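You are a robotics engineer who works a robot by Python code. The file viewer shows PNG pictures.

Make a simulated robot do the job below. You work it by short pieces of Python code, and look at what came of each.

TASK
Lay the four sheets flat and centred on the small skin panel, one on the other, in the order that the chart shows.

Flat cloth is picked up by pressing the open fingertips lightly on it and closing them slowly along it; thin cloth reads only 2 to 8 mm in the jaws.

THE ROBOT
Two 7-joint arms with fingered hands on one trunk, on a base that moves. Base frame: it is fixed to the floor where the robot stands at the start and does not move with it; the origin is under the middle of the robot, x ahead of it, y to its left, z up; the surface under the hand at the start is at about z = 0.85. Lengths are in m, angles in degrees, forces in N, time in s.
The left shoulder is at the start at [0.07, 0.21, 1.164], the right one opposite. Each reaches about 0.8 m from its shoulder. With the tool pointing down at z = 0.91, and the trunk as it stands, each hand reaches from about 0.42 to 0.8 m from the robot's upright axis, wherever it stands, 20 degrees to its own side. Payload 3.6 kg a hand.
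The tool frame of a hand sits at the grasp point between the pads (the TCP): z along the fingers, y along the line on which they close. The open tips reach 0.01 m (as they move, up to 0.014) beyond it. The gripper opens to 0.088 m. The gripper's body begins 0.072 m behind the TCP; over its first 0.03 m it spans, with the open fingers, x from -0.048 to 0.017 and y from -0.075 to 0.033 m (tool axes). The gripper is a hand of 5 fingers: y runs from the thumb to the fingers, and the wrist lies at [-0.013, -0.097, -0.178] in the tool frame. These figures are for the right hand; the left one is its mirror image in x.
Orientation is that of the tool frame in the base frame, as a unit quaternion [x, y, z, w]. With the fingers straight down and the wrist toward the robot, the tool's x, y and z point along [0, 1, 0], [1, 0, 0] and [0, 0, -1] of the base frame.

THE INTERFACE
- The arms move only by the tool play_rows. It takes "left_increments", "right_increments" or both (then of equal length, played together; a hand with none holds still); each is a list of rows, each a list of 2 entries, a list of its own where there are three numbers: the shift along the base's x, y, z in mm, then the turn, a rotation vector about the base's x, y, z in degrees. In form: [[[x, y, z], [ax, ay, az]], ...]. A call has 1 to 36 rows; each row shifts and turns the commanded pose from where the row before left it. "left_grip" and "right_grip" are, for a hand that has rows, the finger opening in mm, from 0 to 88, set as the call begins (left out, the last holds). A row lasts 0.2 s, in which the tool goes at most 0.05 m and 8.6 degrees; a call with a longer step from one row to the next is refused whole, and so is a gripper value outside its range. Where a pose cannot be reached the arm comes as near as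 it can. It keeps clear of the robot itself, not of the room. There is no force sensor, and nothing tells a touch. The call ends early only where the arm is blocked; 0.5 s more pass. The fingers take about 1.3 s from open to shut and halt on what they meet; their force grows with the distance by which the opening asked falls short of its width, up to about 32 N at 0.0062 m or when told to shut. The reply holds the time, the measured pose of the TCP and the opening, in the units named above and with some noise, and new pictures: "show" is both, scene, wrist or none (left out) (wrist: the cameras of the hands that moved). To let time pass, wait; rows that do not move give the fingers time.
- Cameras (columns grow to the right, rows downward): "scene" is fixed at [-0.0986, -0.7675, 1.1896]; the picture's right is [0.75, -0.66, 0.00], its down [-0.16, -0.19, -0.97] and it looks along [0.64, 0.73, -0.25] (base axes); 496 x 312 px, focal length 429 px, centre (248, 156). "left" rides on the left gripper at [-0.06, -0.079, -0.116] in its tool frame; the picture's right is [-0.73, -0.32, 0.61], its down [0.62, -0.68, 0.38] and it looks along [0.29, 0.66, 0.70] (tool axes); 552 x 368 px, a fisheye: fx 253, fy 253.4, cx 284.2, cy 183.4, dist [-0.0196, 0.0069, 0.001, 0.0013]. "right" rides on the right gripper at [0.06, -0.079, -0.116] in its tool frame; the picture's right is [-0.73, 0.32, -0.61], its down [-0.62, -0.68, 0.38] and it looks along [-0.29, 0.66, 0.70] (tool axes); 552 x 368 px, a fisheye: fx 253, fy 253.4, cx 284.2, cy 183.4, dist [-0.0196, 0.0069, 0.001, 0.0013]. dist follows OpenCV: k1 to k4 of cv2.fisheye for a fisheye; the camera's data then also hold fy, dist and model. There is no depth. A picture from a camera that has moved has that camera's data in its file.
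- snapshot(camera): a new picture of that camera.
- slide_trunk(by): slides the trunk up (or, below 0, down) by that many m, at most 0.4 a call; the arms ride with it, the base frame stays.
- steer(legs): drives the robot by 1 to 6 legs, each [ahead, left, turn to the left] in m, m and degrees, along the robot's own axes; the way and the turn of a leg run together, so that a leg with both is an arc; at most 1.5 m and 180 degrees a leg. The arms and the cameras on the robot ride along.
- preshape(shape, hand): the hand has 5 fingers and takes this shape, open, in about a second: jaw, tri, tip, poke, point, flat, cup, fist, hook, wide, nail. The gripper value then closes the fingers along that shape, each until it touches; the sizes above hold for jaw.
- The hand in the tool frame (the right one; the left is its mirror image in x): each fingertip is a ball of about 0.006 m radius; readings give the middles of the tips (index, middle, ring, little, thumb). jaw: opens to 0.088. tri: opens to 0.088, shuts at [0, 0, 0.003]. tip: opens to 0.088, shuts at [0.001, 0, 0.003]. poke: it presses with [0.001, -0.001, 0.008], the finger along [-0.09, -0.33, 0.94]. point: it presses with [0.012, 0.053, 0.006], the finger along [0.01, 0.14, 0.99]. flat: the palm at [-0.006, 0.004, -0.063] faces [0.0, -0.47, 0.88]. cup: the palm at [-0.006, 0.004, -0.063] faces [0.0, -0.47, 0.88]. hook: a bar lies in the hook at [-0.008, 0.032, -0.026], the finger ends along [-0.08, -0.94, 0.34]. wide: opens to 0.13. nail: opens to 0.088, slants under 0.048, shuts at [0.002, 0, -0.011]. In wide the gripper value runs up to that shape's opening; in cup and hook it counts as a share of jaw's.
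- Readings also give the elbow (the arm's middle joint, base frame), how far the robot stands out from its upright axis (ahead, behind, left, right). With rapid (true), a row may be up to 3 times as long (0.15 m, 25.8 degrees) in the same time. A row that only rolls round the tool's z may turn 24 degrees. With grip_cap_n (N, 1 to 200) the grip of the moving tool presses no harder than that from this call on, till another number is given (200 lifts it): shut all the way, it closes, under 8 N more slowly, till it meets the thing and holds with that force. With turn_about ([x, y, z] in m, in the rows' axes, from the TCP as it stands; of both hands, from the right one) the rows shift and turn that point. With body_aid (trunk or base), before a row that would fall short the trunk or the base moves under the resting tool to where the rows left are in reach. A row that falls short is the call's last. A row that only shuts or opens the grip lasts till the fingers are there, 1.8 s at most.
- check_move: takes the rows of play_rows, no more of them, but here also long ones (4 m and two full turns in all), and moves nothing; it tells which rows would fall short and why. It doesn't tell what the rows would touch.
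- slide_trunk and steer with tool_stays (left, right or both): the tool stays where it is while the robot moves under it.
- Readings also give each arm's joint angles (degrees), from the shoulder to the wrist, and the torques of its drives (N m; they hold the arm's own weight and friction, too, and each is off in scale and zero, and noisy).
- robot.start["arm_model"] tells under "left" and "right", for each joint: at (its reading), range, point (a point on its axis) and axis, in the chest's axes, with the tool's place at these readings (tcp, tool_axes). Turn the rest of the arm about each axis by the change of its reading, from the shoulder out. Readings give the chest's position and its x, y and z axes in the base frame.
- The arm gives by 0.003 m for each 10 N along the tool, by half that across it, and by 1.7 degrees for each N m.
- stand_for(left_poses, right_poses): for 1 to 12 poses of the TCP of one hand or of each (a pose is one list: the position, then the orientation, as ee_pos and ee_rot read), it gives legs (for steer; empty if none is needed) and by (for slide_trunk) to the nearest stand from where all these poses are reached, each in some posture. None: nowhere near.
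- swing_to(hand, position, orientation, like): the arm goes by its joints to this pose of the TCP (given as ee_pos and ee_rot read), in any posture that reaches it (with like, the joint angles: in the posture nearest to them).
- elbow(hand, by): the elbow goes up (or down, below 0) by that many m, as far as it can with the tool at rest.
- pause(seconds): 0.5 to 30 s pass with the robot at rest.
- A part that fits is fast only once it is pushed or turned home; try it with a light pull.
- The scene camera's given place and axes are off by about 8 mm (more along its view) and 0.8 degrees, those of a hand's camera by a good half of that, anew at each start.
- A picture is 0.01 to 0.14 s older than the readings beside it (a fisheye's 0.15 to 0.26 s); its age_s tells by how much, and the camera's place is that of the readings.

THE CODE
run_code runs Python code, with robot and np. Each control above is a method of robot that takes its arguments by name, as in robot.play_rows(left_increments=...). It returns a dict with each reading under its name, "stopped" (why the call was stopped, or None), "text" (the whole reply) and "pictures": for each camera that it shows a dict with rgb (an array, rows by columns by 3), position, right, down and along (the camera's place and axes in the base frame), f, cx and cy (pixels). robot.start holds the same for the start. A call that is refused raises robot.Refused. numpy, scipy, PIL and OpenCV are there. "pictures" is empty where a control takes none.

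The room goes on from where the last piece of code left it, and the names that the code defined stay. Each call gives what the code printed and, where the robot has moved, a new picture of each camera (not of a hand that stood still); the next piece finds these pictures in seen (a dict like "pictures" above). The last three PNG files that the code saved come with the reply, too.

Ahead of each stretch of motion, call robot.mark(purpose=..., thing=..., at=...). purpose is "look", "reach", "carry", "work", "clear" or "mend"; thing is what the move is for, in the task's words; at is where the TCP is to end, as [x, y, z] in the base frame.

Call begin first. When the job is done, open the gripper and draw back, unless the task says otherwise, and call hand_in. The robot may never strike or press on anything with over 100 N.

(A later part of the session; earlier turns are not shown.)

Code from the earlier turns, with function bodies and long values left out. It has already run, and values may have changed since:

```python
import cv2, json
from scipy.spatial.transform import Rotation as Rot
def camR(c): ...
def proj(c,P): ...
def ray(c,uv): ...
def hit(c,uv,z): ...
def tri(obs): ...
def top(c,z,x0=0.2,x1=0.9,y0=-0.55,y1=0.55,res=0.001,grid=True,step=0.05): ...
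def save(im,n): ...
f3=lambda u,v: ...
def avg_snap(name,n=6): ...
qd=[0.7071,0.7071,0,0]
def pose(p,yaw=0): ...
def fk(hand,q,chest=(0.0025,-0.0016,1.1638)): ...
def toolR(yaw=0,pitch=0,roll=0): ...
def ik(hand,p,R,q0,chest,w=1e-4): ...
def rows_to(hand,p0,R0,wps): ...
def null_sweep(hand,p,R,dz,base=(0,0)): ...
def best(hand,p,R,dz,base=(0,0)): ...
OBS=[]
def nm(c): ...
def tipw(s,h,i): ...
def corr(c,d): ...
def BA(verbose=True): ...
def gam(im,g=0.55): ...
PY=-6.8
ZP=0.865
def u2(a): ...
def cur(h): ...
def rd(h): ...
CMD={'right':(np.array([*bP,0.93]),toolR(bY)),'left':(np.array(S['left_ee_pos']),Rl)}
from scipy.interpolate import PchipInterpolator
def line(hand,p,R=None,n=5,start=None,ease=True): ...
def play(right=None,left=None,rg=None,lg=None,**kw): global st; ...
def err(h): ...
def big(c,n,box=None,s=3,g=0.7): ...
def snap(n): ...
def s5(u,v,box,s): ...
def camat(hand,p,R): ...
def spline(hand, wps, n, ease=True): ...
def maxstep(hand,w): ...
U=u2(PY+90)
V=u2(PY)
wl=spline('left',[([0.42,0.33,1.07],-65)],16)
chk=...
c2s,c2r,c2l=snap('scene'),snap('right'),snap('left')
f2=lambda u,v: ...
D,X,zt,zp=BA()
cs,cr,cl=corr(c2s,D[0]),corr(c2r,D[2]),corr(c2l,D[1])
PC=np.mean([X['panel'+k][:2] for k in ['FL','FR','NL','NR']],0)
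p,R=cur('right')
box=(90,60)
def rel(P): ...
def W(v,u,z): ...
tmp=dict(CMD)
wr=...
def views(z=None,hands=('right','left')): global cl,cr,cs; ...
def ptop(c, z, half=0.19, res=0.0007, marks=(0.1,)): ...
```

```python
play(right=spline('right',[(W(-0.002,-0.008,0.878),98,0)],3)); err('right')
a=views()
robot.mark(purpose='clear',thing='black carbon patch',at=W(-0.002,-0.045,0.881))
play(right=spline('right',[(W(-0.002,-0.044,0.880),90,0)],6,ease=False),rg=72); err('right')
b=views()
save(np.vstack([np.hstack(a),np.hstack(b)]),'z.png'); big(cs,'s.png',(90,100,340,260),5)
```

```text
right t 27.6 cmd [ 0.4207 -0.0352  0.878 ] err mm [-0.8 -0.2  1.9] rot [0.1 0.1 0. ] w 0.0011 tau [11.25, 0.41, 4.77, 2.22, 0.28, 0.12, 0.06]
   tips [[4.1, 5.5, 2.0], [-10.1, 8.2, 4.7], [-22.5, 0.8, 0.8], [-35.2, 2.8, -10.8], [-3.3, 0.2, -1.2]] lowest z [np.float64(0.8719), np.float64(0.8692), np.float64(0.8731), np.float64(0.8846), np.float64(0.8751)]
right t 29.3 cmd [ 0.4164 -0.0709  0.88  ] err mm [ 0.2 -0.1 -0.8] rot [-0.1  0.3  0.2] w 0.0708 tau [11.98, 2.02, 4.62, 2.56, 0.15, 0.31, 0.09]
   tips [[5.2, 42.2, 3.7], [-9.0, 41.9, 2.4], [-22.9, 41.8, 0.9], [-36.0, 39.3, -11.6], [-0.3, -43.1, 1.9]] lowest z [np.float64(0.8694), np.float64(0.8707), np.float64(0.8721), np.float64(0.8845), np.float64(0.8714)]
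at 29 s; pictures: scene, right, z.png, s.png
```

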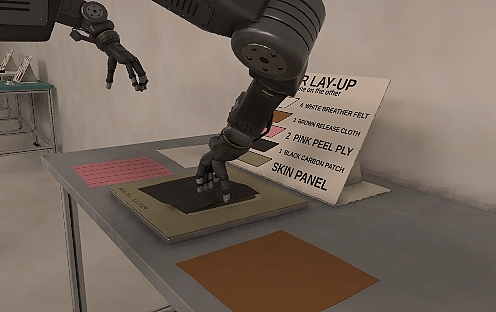

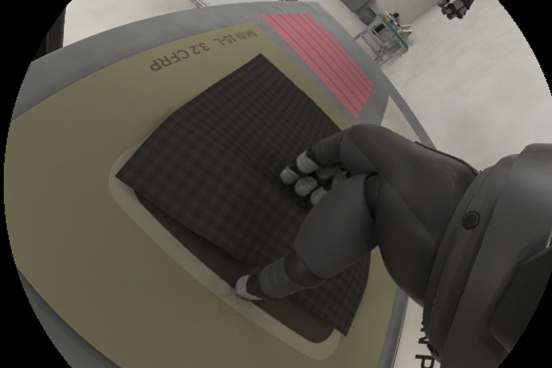

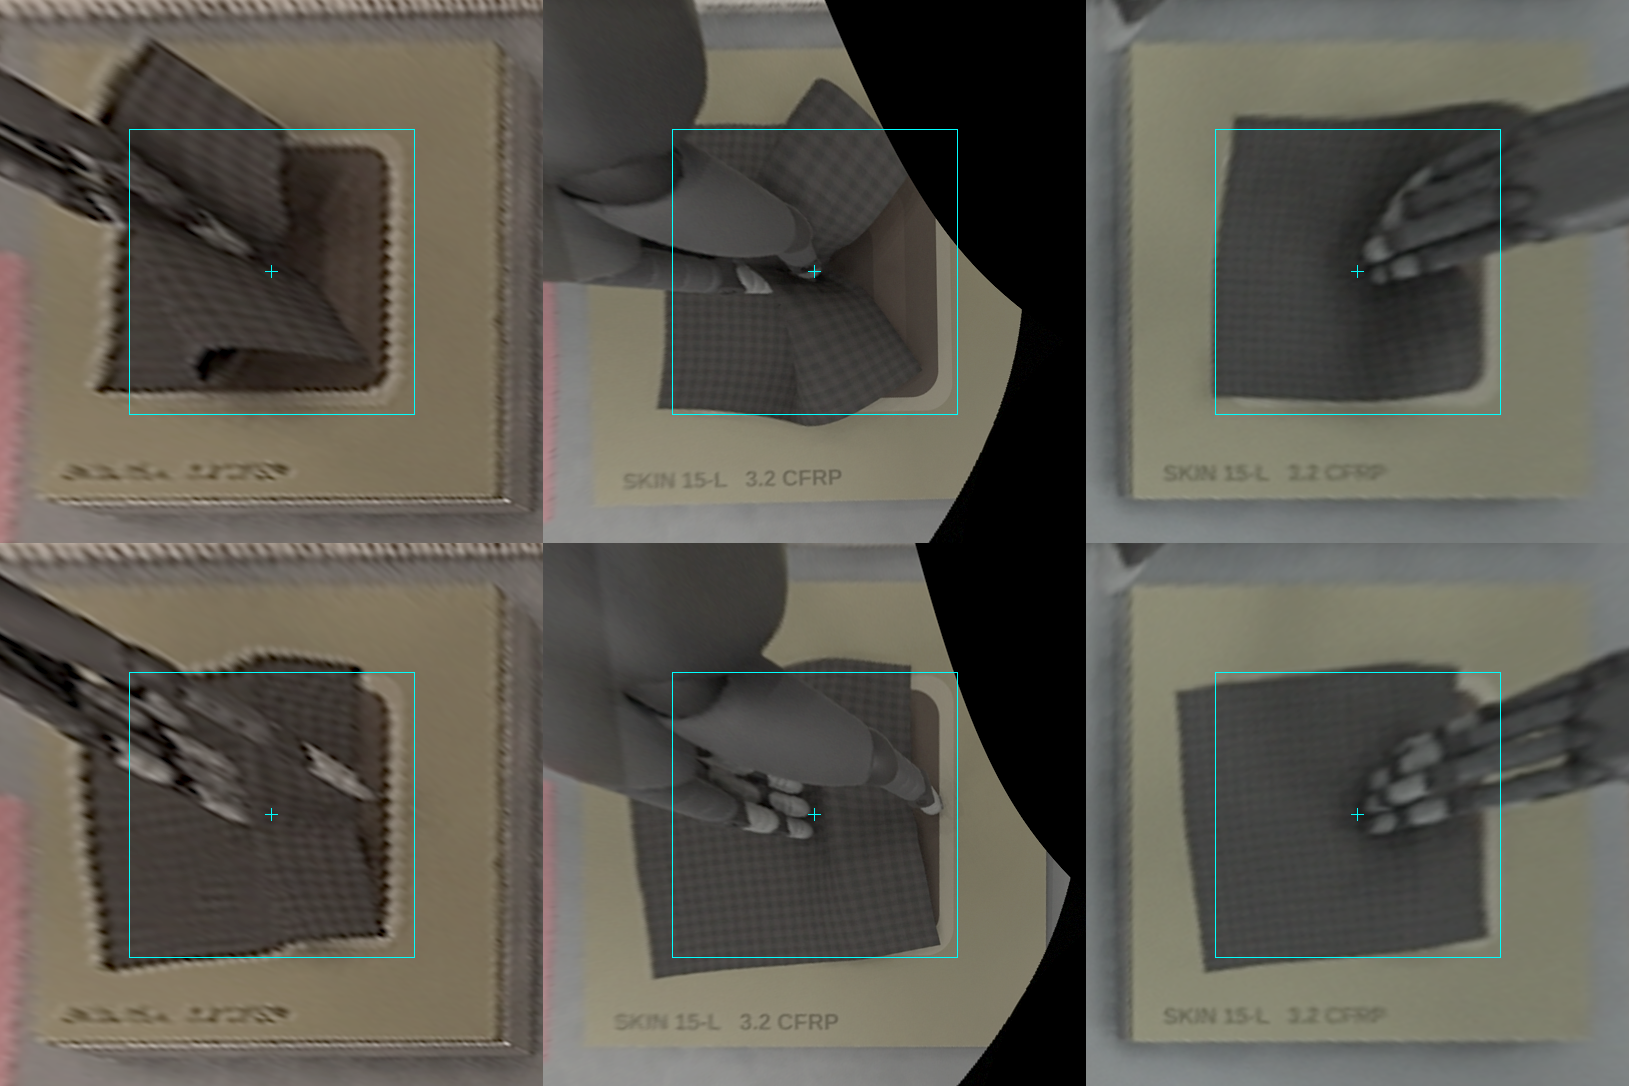

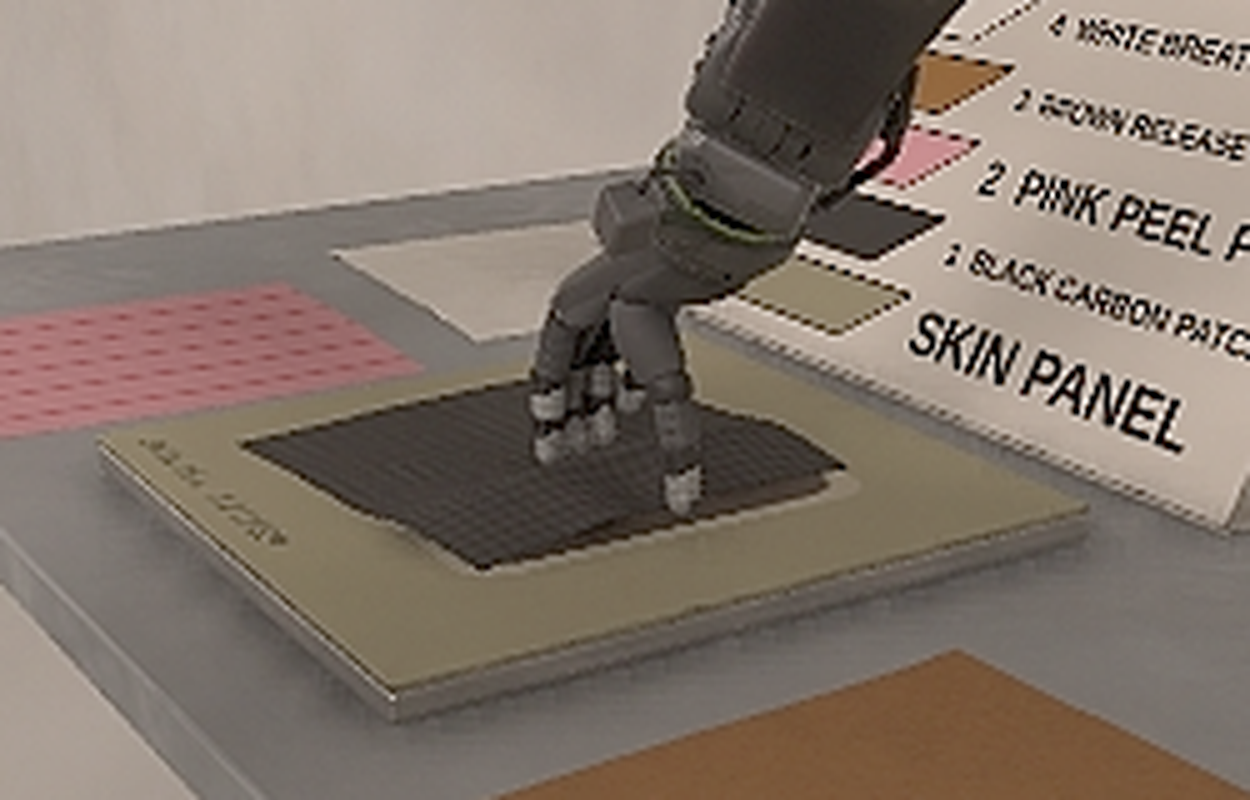

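```python
robot.mark(purpose='work',thing='black carbon patch',at=W(-0.004,-0.042,0.874))
play(right=spline('right',[(W(-0.002,-0.037,0.887),90,0),(W(-0.002,-0.023,0.886),90,0),(W(-0.002,-0.021,0.8735),90,-1)],6)); err('right')
b=views()
save(np.hstack(b),'z.png'); big(cs,'s.png',(90,100,340,260),5)
```

```text
right t 31.1 cmd [ 0.4191 -0.0481  0.8735] err mm [ 0.6 -0.6  1.9] rot [-0.1 -0.1  0.2] w 0.0706 tau [10.71, 1.18, 3.2, 1.2, -0.13, 0.22, 0.05]
   tips [[5.2, 42.2, 3.7], [-8.6, 41.1, 3.2], [-22.9, 41.8, 0.9], [-36.0, 39.3, -11.6], [-0.3, -43.5, 1.7]] lowest z [np.float64(0.8664), np.float64(0.8669), np.float64(0.8692), np.float64(0.8817), np.float64(0.867)]
at 31 s; pictures: scene, right, z.png, s.png
```

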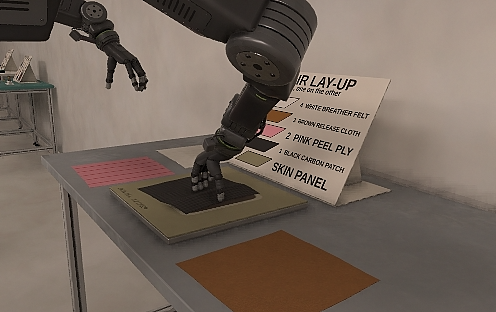

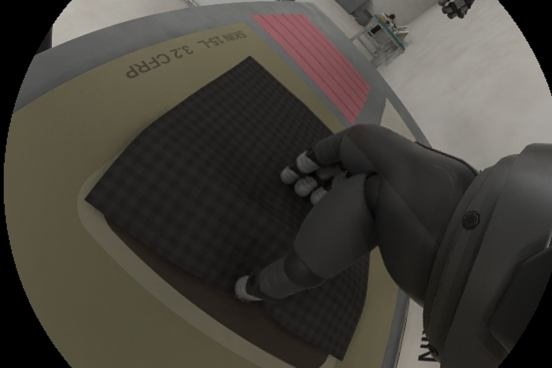

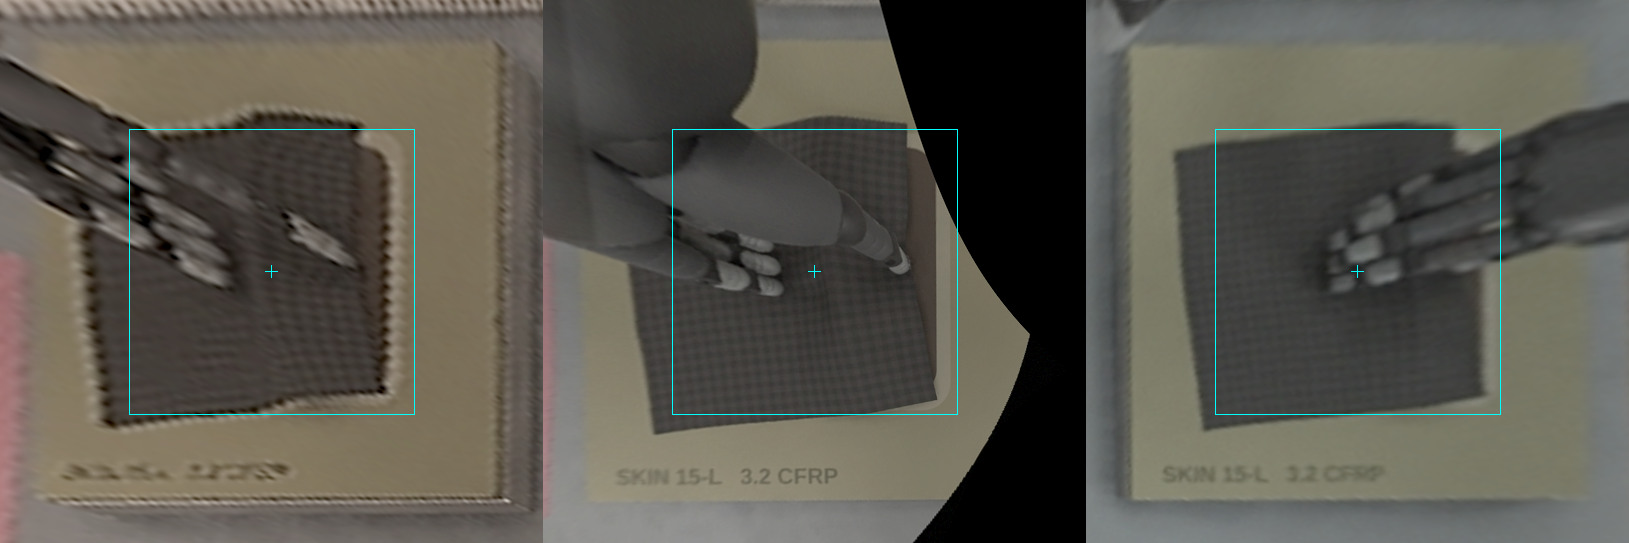

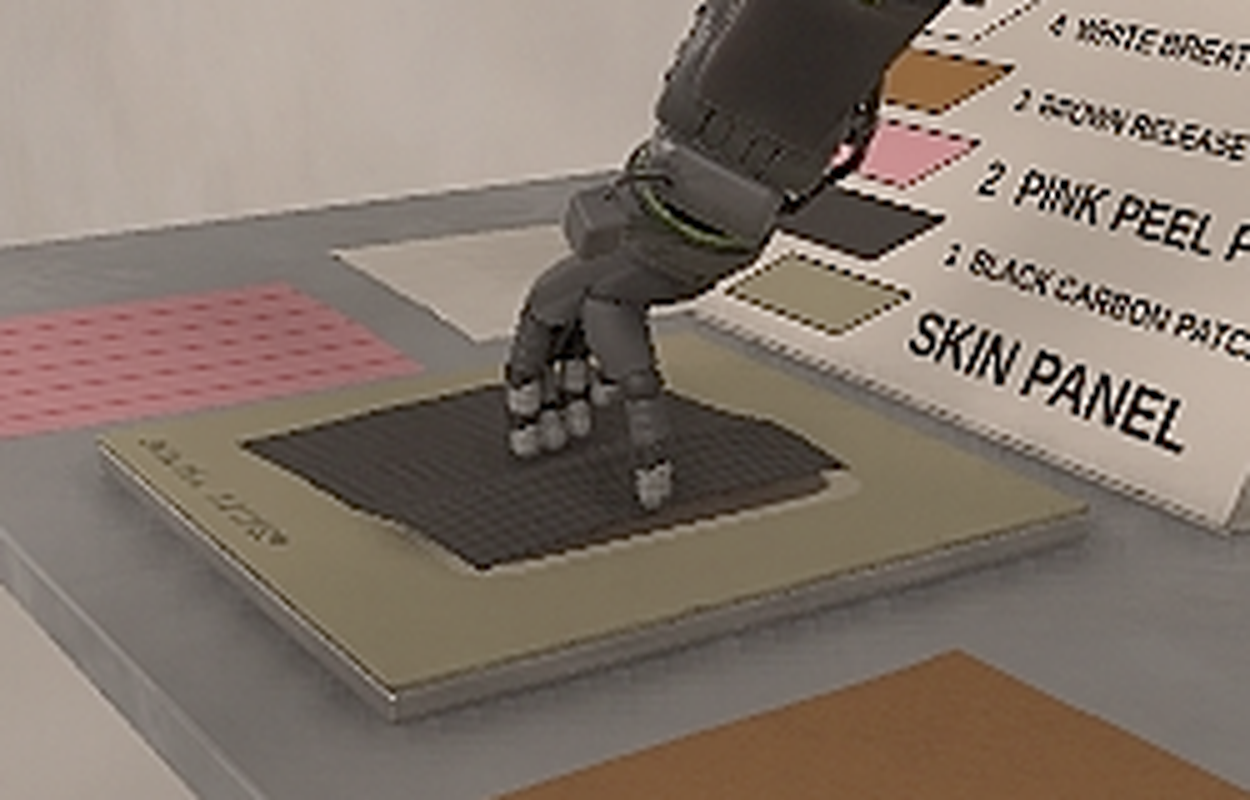

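```python
play(right=spline('right',[(W(-0.004,-0.042,0.8735),84,-1)],6),rg=78); err('right')
b=views()
save(np.hstack(b),'z.png'); big(cs,'s.png',(90,100,340,260),5)
```

```text
right t 33.0 cmd [ 0.4147 -0.0687  0.8735] err mm [1.  0.2 3.2] rot [-0.4 -0.2  0.3] w 0.0709 tau [7.67, 3.27, 2.17, 0.71, 0.0, -0.15, 0.05]
   tips [[4.6, 39.2, 3.7], [-8.6, 42.7, 3.4], [-23.0, 37.2, -0.6], [-35.3, 37.8, -11.0], [-3.3, -38.0, 2.9]] lowest z [np.float64(0.8674), np.float64(0.8678), np.float64(0.8718), np.float64(0.8822), np.float64(0.8674)]
at 33 s; pictures: scene, right, z.png, s.png
```

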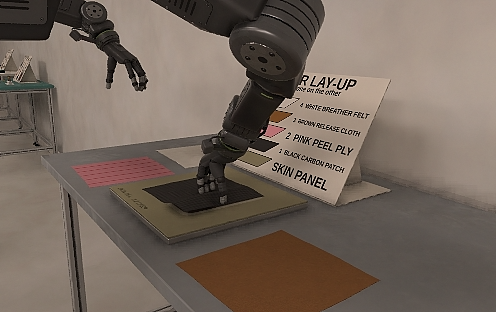

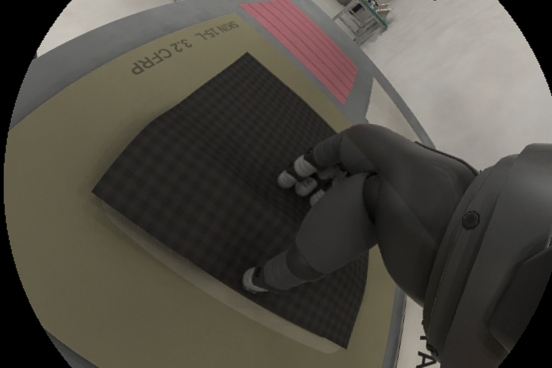

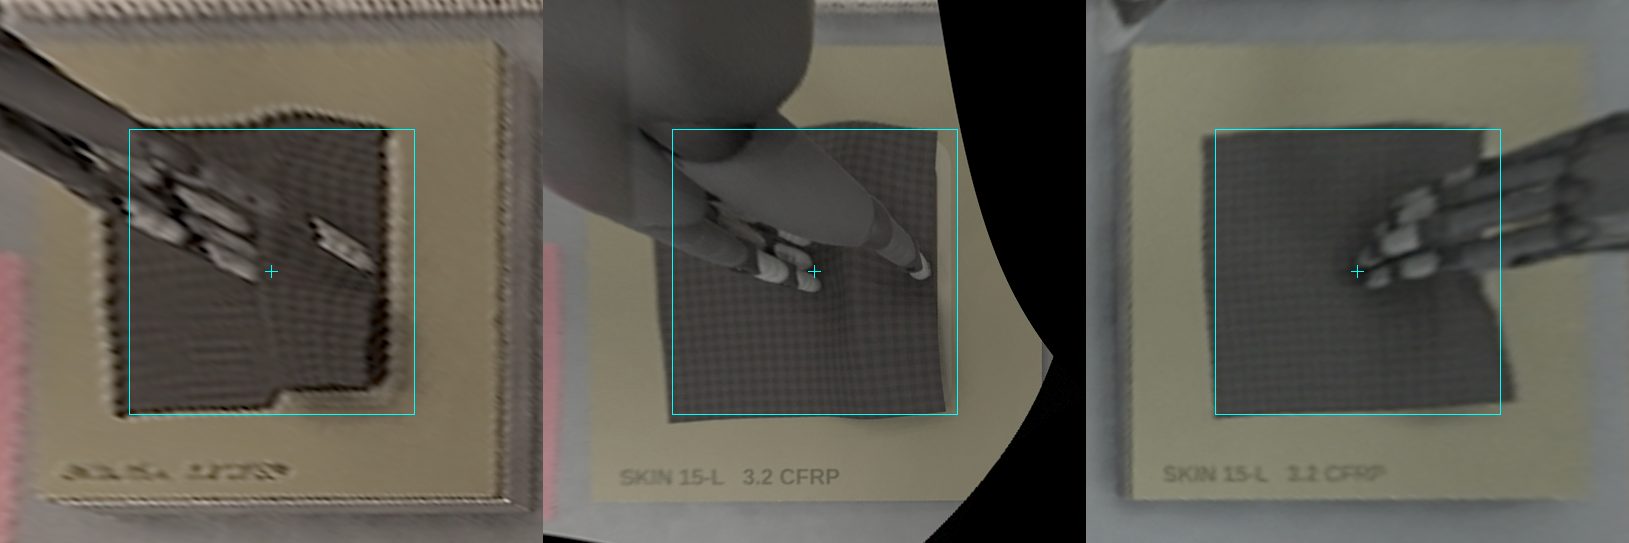

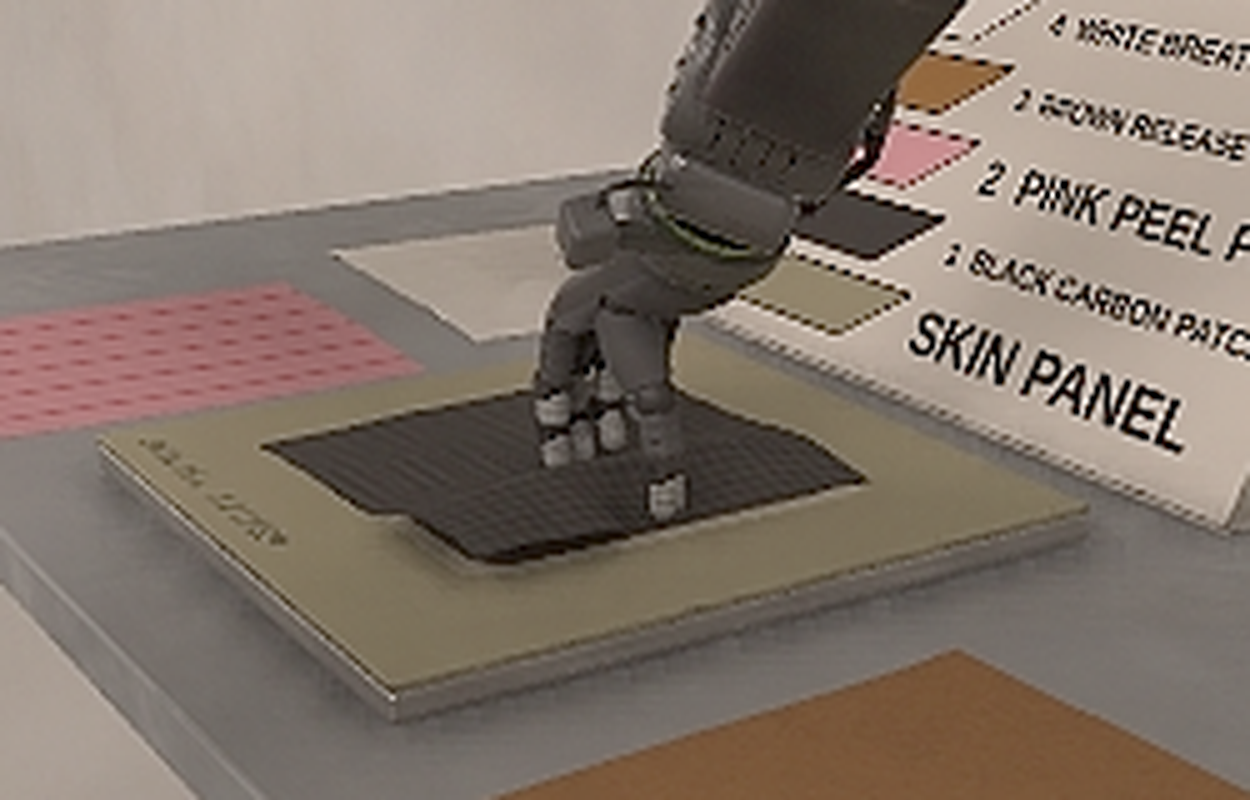

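```python
play(right=spline('right',[(W(-0.004,-0.043,0.8777),84,-5),(W(-0.004,-0.048,0.878),84,-5)],5)); err('right')
b=views()
save(np.hstack(b),'z.png'); big(cs,'s.png',(90,100,340,260),5)
```

```text
right t 35.4 cmd [ 0.414  -0.0747  0.878 ] err mm [-0.6 -0.5 -0.7] rot [-0.3  0.2 -0.2] w 0.0795 tau [9.74, 2.04, 3.52, 1.52, 0.09, 0.12, 0.0]
   tips [[5.0, 45.0, 3.6], [-8.9, 43.9, 2.5], [-22.5, 45.7, 0.0], [-36.0, 44.4, -13.8], [0.3, -46.3, 1.9]] lowest z [np.float64(0.8714), np.float64(0.8724), np.float64(0.875), np.float64(0.8886), np.float64(0.8656)]
at 35 s; pictures: scene, right, z.png, s.png
```

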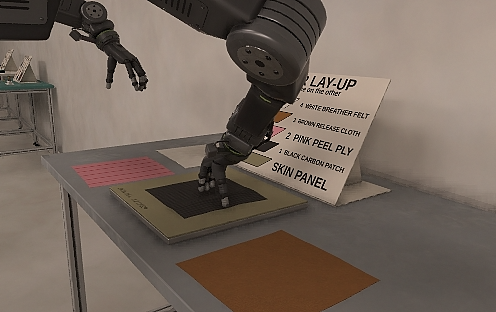

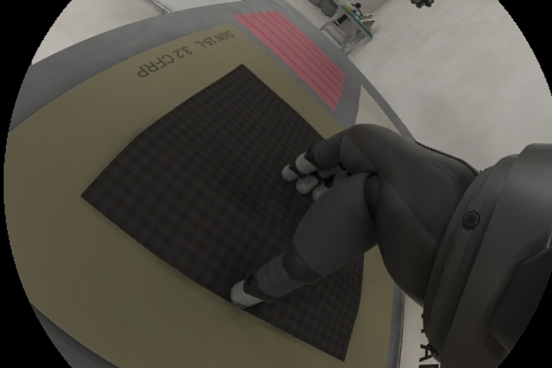

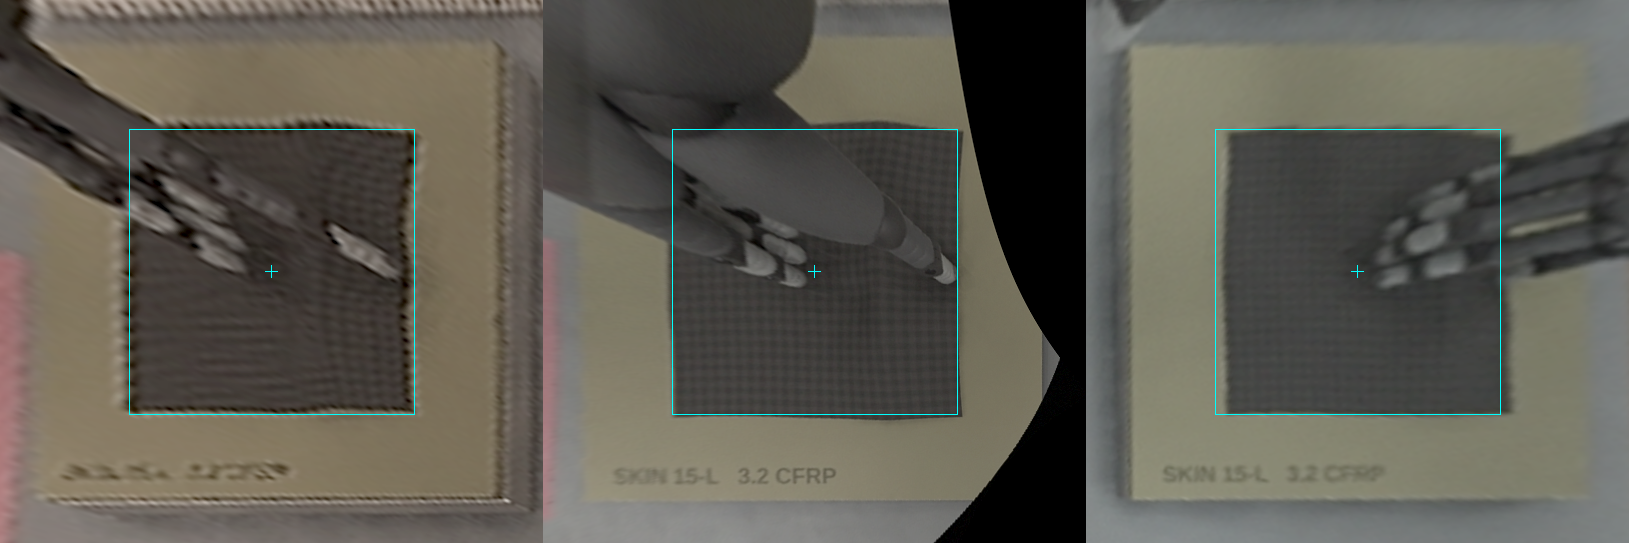

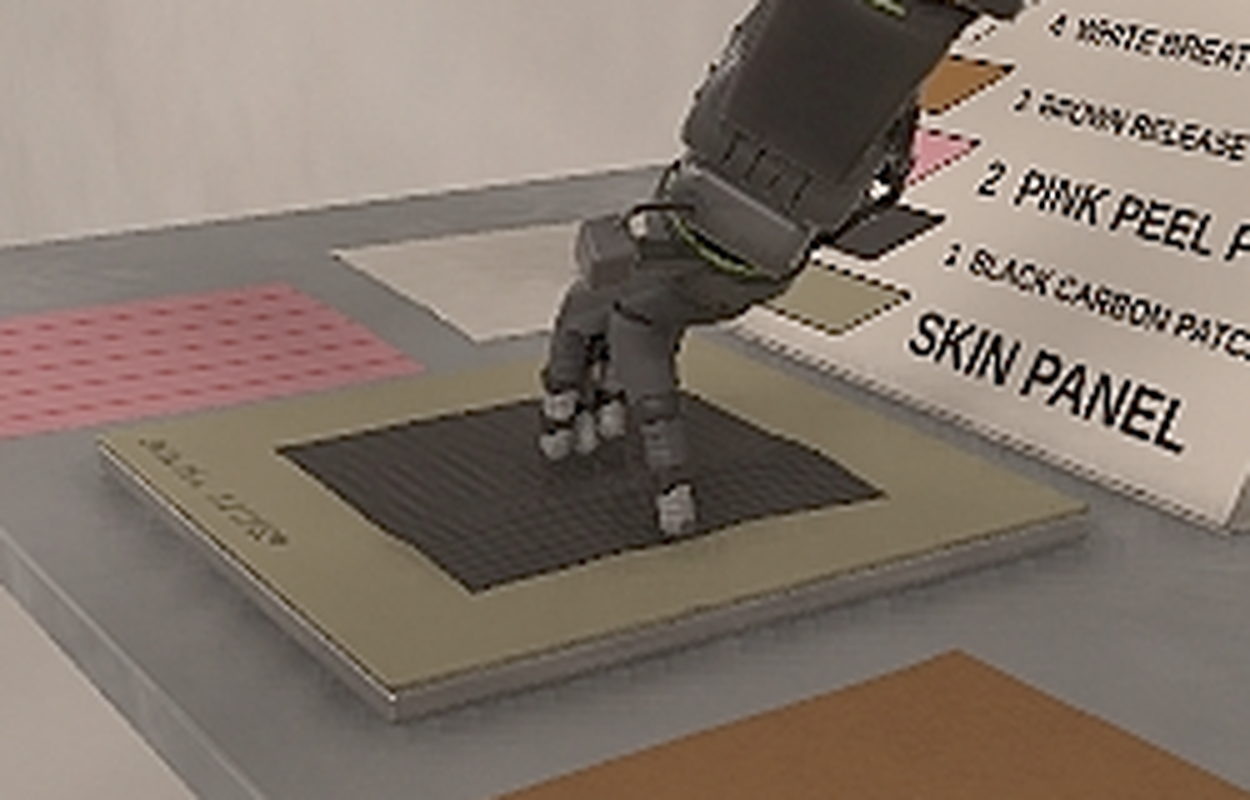

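```python
pE=(X['pinkNL']+X['pinkFL'])[:2]/2; pY=-98.5; pP=pE+0.056*u2(pY); print(pP)
sq=np.array([[*(PC+a*0.11*V+b*0.11*U),ZP] for a,b in [(1,1),(1,-1),(-1,-1),(-1,1)]])
for pos,yaw in [([0.41,-0.34,1.06],80),([0.41,-0.34,1.06],70),([0.44,-0.32,1.08],78)]:
    print(pos,yaw,proj(camat('right',pos,toolR(yaw)),sq).round().tolist())
wr=spline('right',[(W(-0.004,-0.050,0.92),84,-3),([0.42,-0.33,1.07],75,0)],12)
wl=spline('left',[([pP[0]+0.002,pP[1]-0.003,0.93],-96,-1),([*pP,0.864],pY,-1.2)],12)
print(maxstep('right',wr),maxstep('left',wl))
chk=robot.check_move(right_increments=rows_to('right',*CMD['right'],wr),left_increments=rows_to('left',*CMD['left'],wl)); print(chk['text'])
robot.mark(purpose='reach',thing='pink peel ply',at=[float(pP[0]),float(pP[1]),0.859])
if 'fall short' not in chk['text']:
    play(right=wr,left=wl,lg=74); err('right'); err('left')
    b=views(); save(np.hstack(b),'z.png'); big(cs,'s.png',(40,100,340,260),5); big(cl,'l.png',None,2)
```

```text
[0.39619257 0.35825138]
[0.41, -0.34, 1.06] 80 [[312.0, 121.0], [287.0, 189.0], [186.0, 110.0], [241.0, 60.0]]
[0.41, -0.34, 1.06] 70 [[290.0, 99.0], [273.0, 172.0], [161.0, 107.0], [211.0, 46.0]]
[0.44, -0.32, 1.08] 78 [[292.0, 119.0], [262.0, 191.0], [157.0, 115.0], [217.0, 60.0]]
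(np.float64(41.0), np.float64(1.4)) (np.float64(23.6), np.float64(5.0))
every row is in reach
left fingertips at the last pose, as now bent (base frame): [[0.383, 0.312, 0.864], [0.397, 0.309, 0.863], [0.411, 0.307, 0.866], [0.424, 0.307, 0.882], [0.402, 0.409, 0.863]]
right fingertips at the last pose, as now bent (base frame): [[0.427, -0.286, 1.066], [0.44, -0.289, 1.067], [0.454, -0.292, 1.07], [0.466, -0.296, 1.084], [0.407, -0.376, 1.068]]
right t 39.1 cmd [ 0.42 -0.33  1.07] err mm [-1.  -0.3  0.9] rot [0.4 0.1 0.2] w 0.0789 tau [7.72, 4.02, 5.82, 0.78, 0.31, 0.2, 0.12]
   tips [[5.0, 45.0, 3.6], [-8.9, 43.9, 2.5], [-22.5, 45.7, 0.0], [-36.0, 44.4, -13.8], [-0.2, -46.1, 3.2]] lowest z [np.float64(1.0616), np.float64(1.0626), np.float64(1.0651), np.float64(1.0789), np.float64(1.0614)]
left t 39.1 cmd [0.3962 0.3583 0.864 ] err mm [-1.6  1.1  0. ] rot [-0.1  0.1  0.1] w 0.0731 tau [11.38, 5.68, 2.27, 0.5, 0.64, -0.37, -0.02]
   tips [[-4.9, 43.3, 3.4], [9.3, 42.7, 3.4], [22.6, 43.7, 0.3], [35.7, 42.9, -14.1], [-0.5, -43.5, 3.2]] lowest z [np.float64(0.8556), np.float64(0.8555), np.float64(0.8586), np.float64(0.873), np.float64(0.8538)]
at 39 s; pictures: scene, right, left, z.png, s.png, l.png
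```

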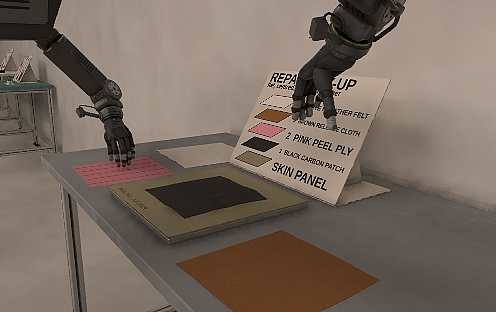

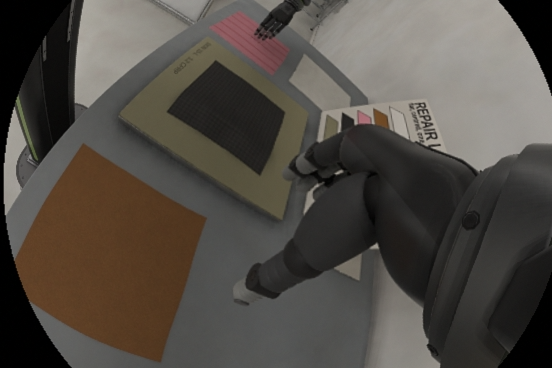

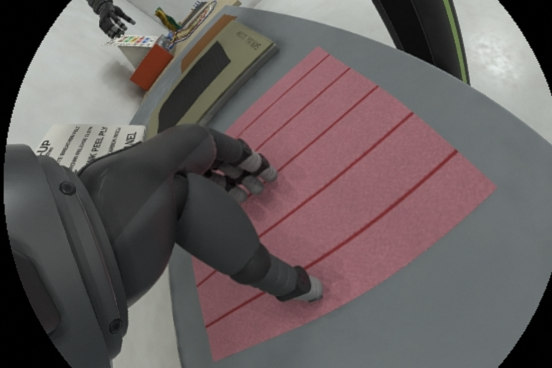

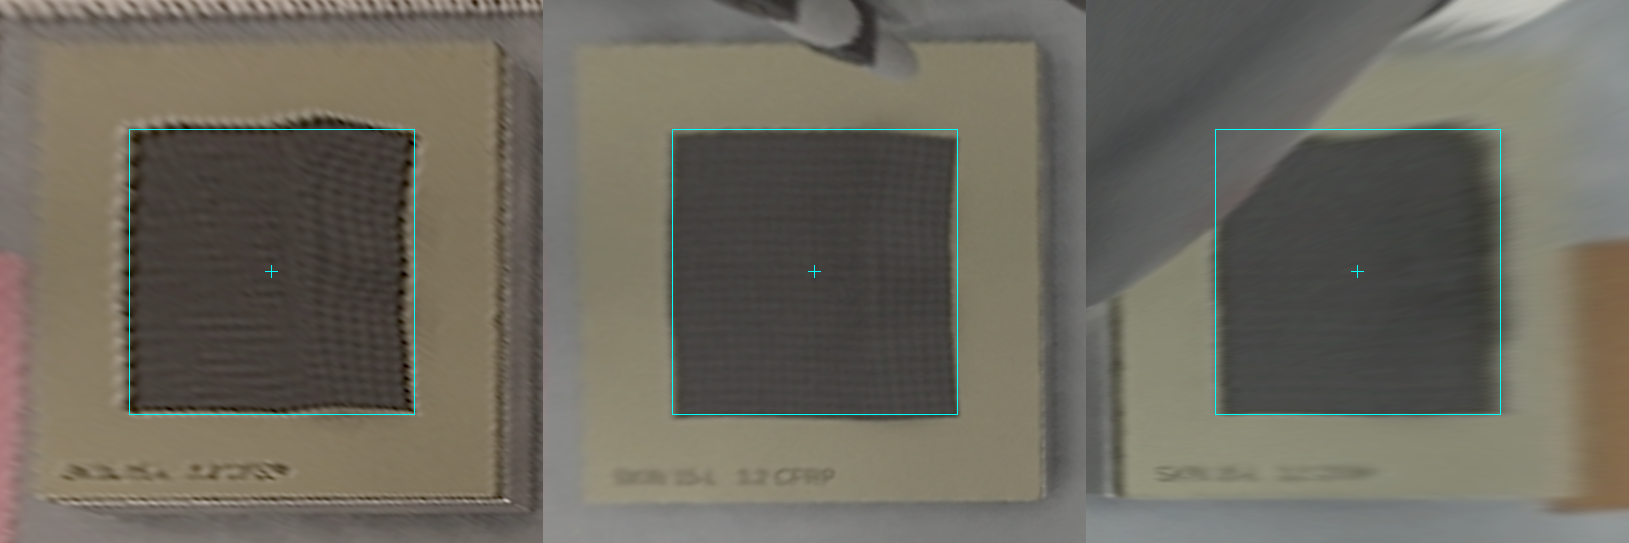

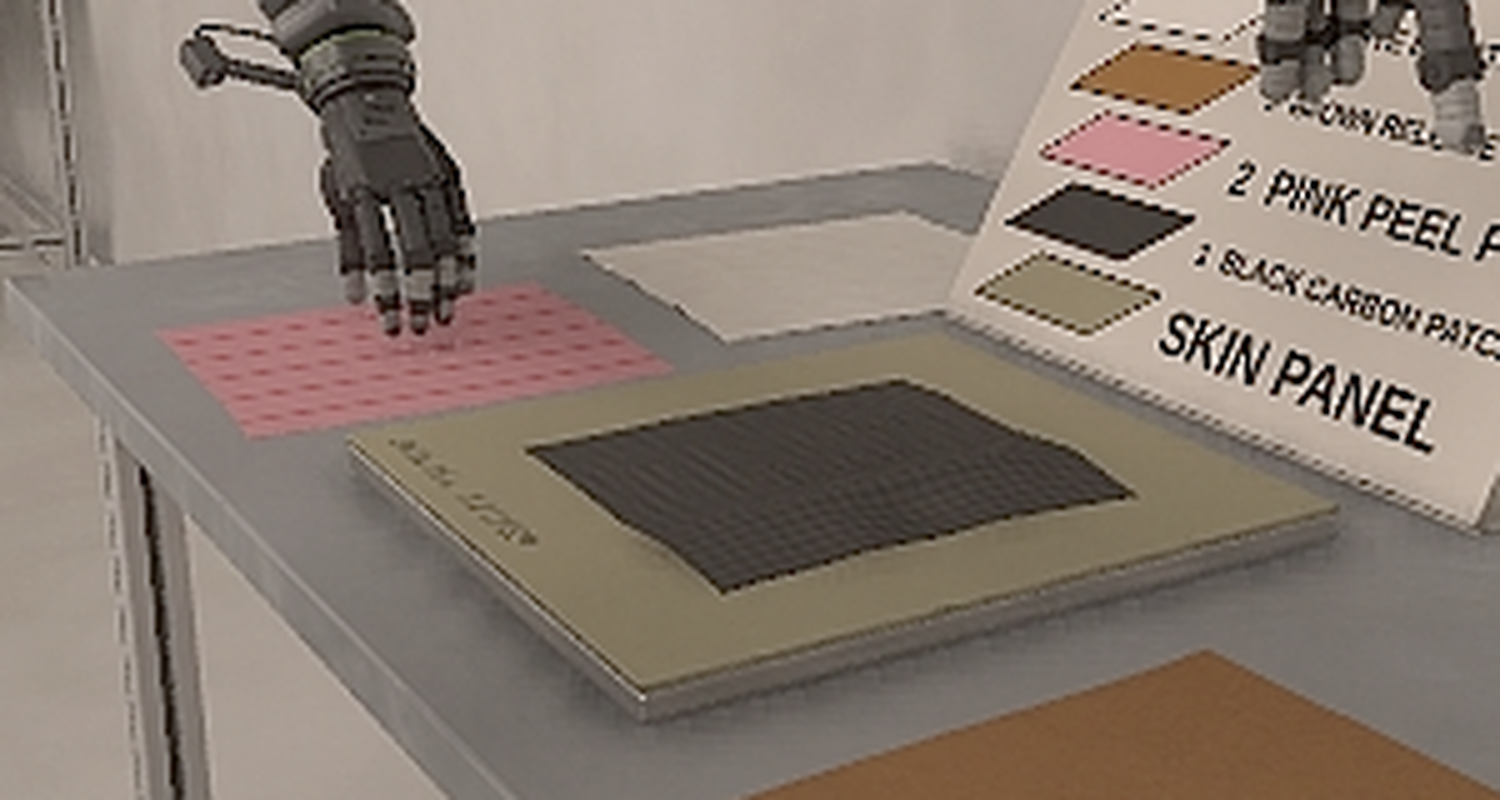

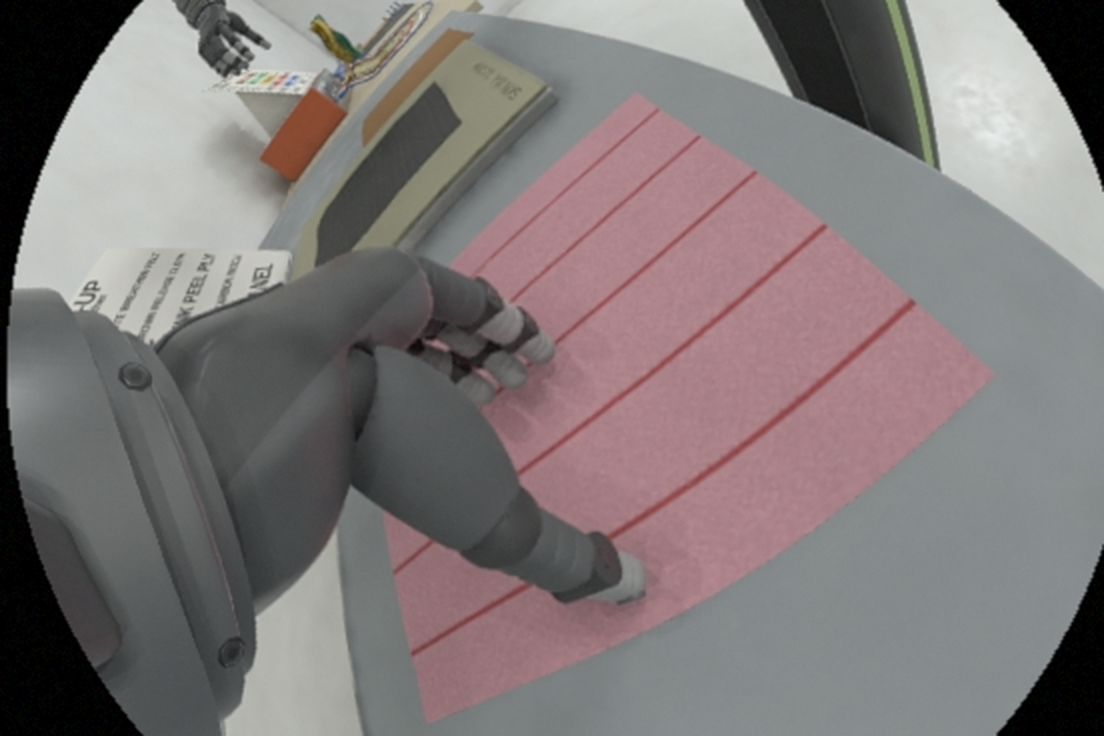

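```python
play(left=spline('left',[([pP[0]+0.001,pP[1]-0.001,0.858],pY,-0.5)],3)); err('left')
play(left=[CMD['left']]*2,lg=0,grip_cap_n=7); err('left')
big(snap('scene'),'s.png',(40,100,240,220),6); big(snap('left'),'l.png',None,2)
```

```text
left t 40.4 cmd [0.3972 0.3573 0.858 ] err mm [0.9 0.2 1.5] rot [ 0.  -0.   0.2] w 0.0731 tau [11.1, 5.6, 1.99, 0.82, 0.53, -0.28, -0.02]
   tips [[-4.9, 43.3, 3.4], [9.3, 42.7, 3.4], [22.6, 43.7, 0.3], [35.7, 42.9, -14.1], [0.2, -43.9, 2.1]] lowest z [np.float64(0.8504), np.float64(0.8504), np.float64(0.8536), np.float64(0.868), np.float64(0.851)]
left t 41.4 cmd [0.3972 0.3573 0.858 ] err mm [0.9 0.2 1.6] rot [ 0.  -0.   0.2] w 0.0486 tau [11.25, 6.01, 2.04, 0.83, 0.46, -0.3, -0.05]
   tips [[-4.8, 27.2, 2.5], [8.5, 29.7, 2.5], [23.8, 29.9, -0.6], [35.4, 19.9, -9.4], [-0.4, -32.7, 1.9]] lowest z [np.float64(0.8513), np.float64(0.8513), np.float64(0.8545), np.float64(0.8632), np.float64(0.8514)]
at 42 s; pictures: scene, left, s.png, l.png
```

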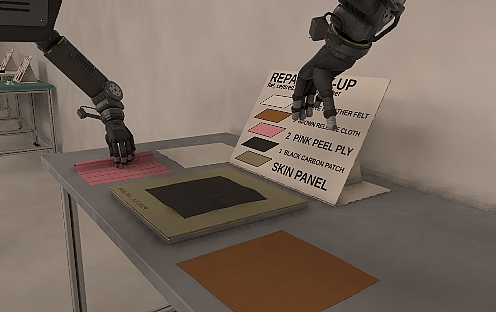

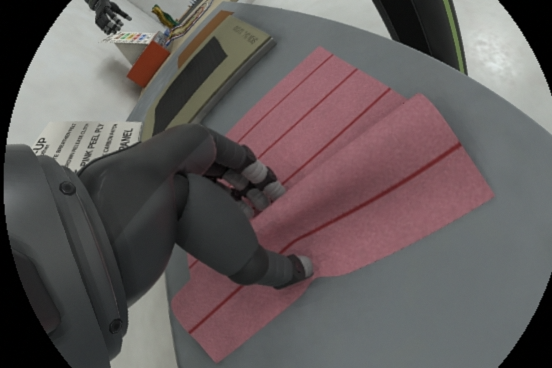

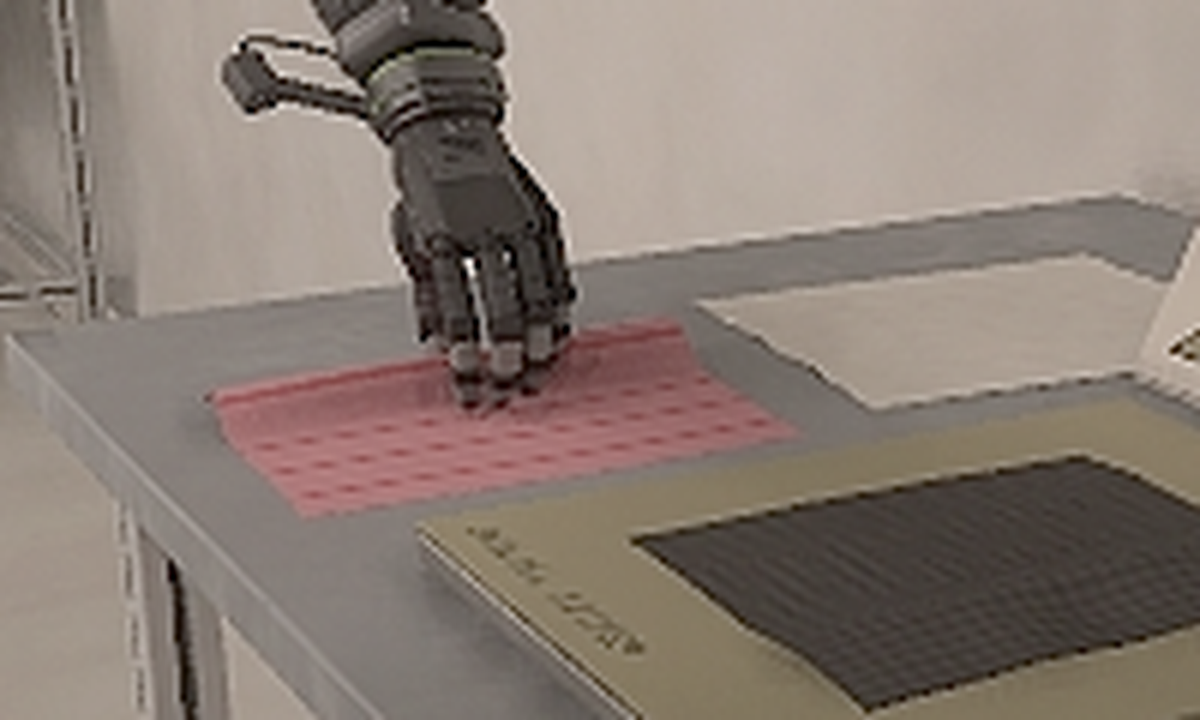

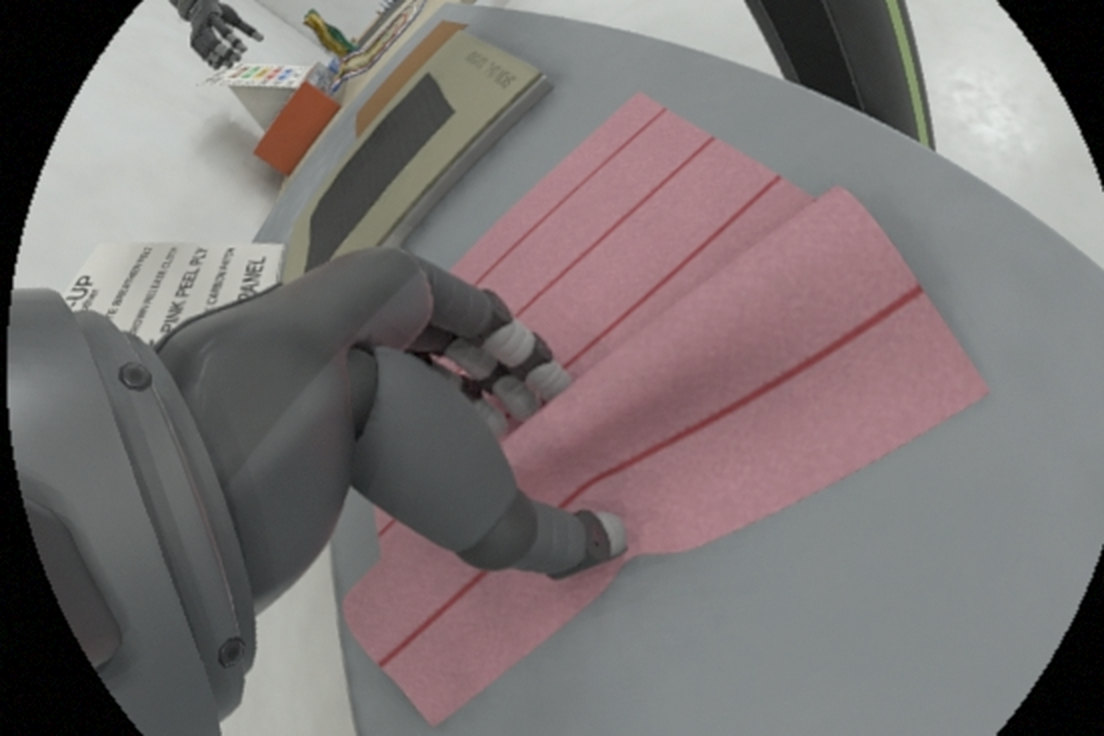

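```python
play(left=[CMD['left']]*4,lg=0,grip_cap_n=16); err('left')
big(snap('scene'),'s.png',(40,100,240,220),6); big(snap('left'),'l.png',None,2)
```

```text
left t 45.0 cmd [0.3972 0.3573 0.858 ] err mm [-0.2  1.2  2.9] rot [ 0.  -0.   0.2] w 0.0 tau [10.24, 5.55, 1.64, 0.71, 0.27, -0.09, -0.02]
   tips [[-4.8, 0.6, 3.2], [10.6, -0.6, 4.1], [22.6, -0.7, 0.0], [36.1, 0.0, -10.5], [2.0, -5.2, 2.8]] lowest z [np.float64(0.8517), np.float64(0.8508), np.float64(0.8549), np.float64(0.8654), np.float64(0.8521)]
at 45 s; pictures: scene, left, s.png, l.png
```

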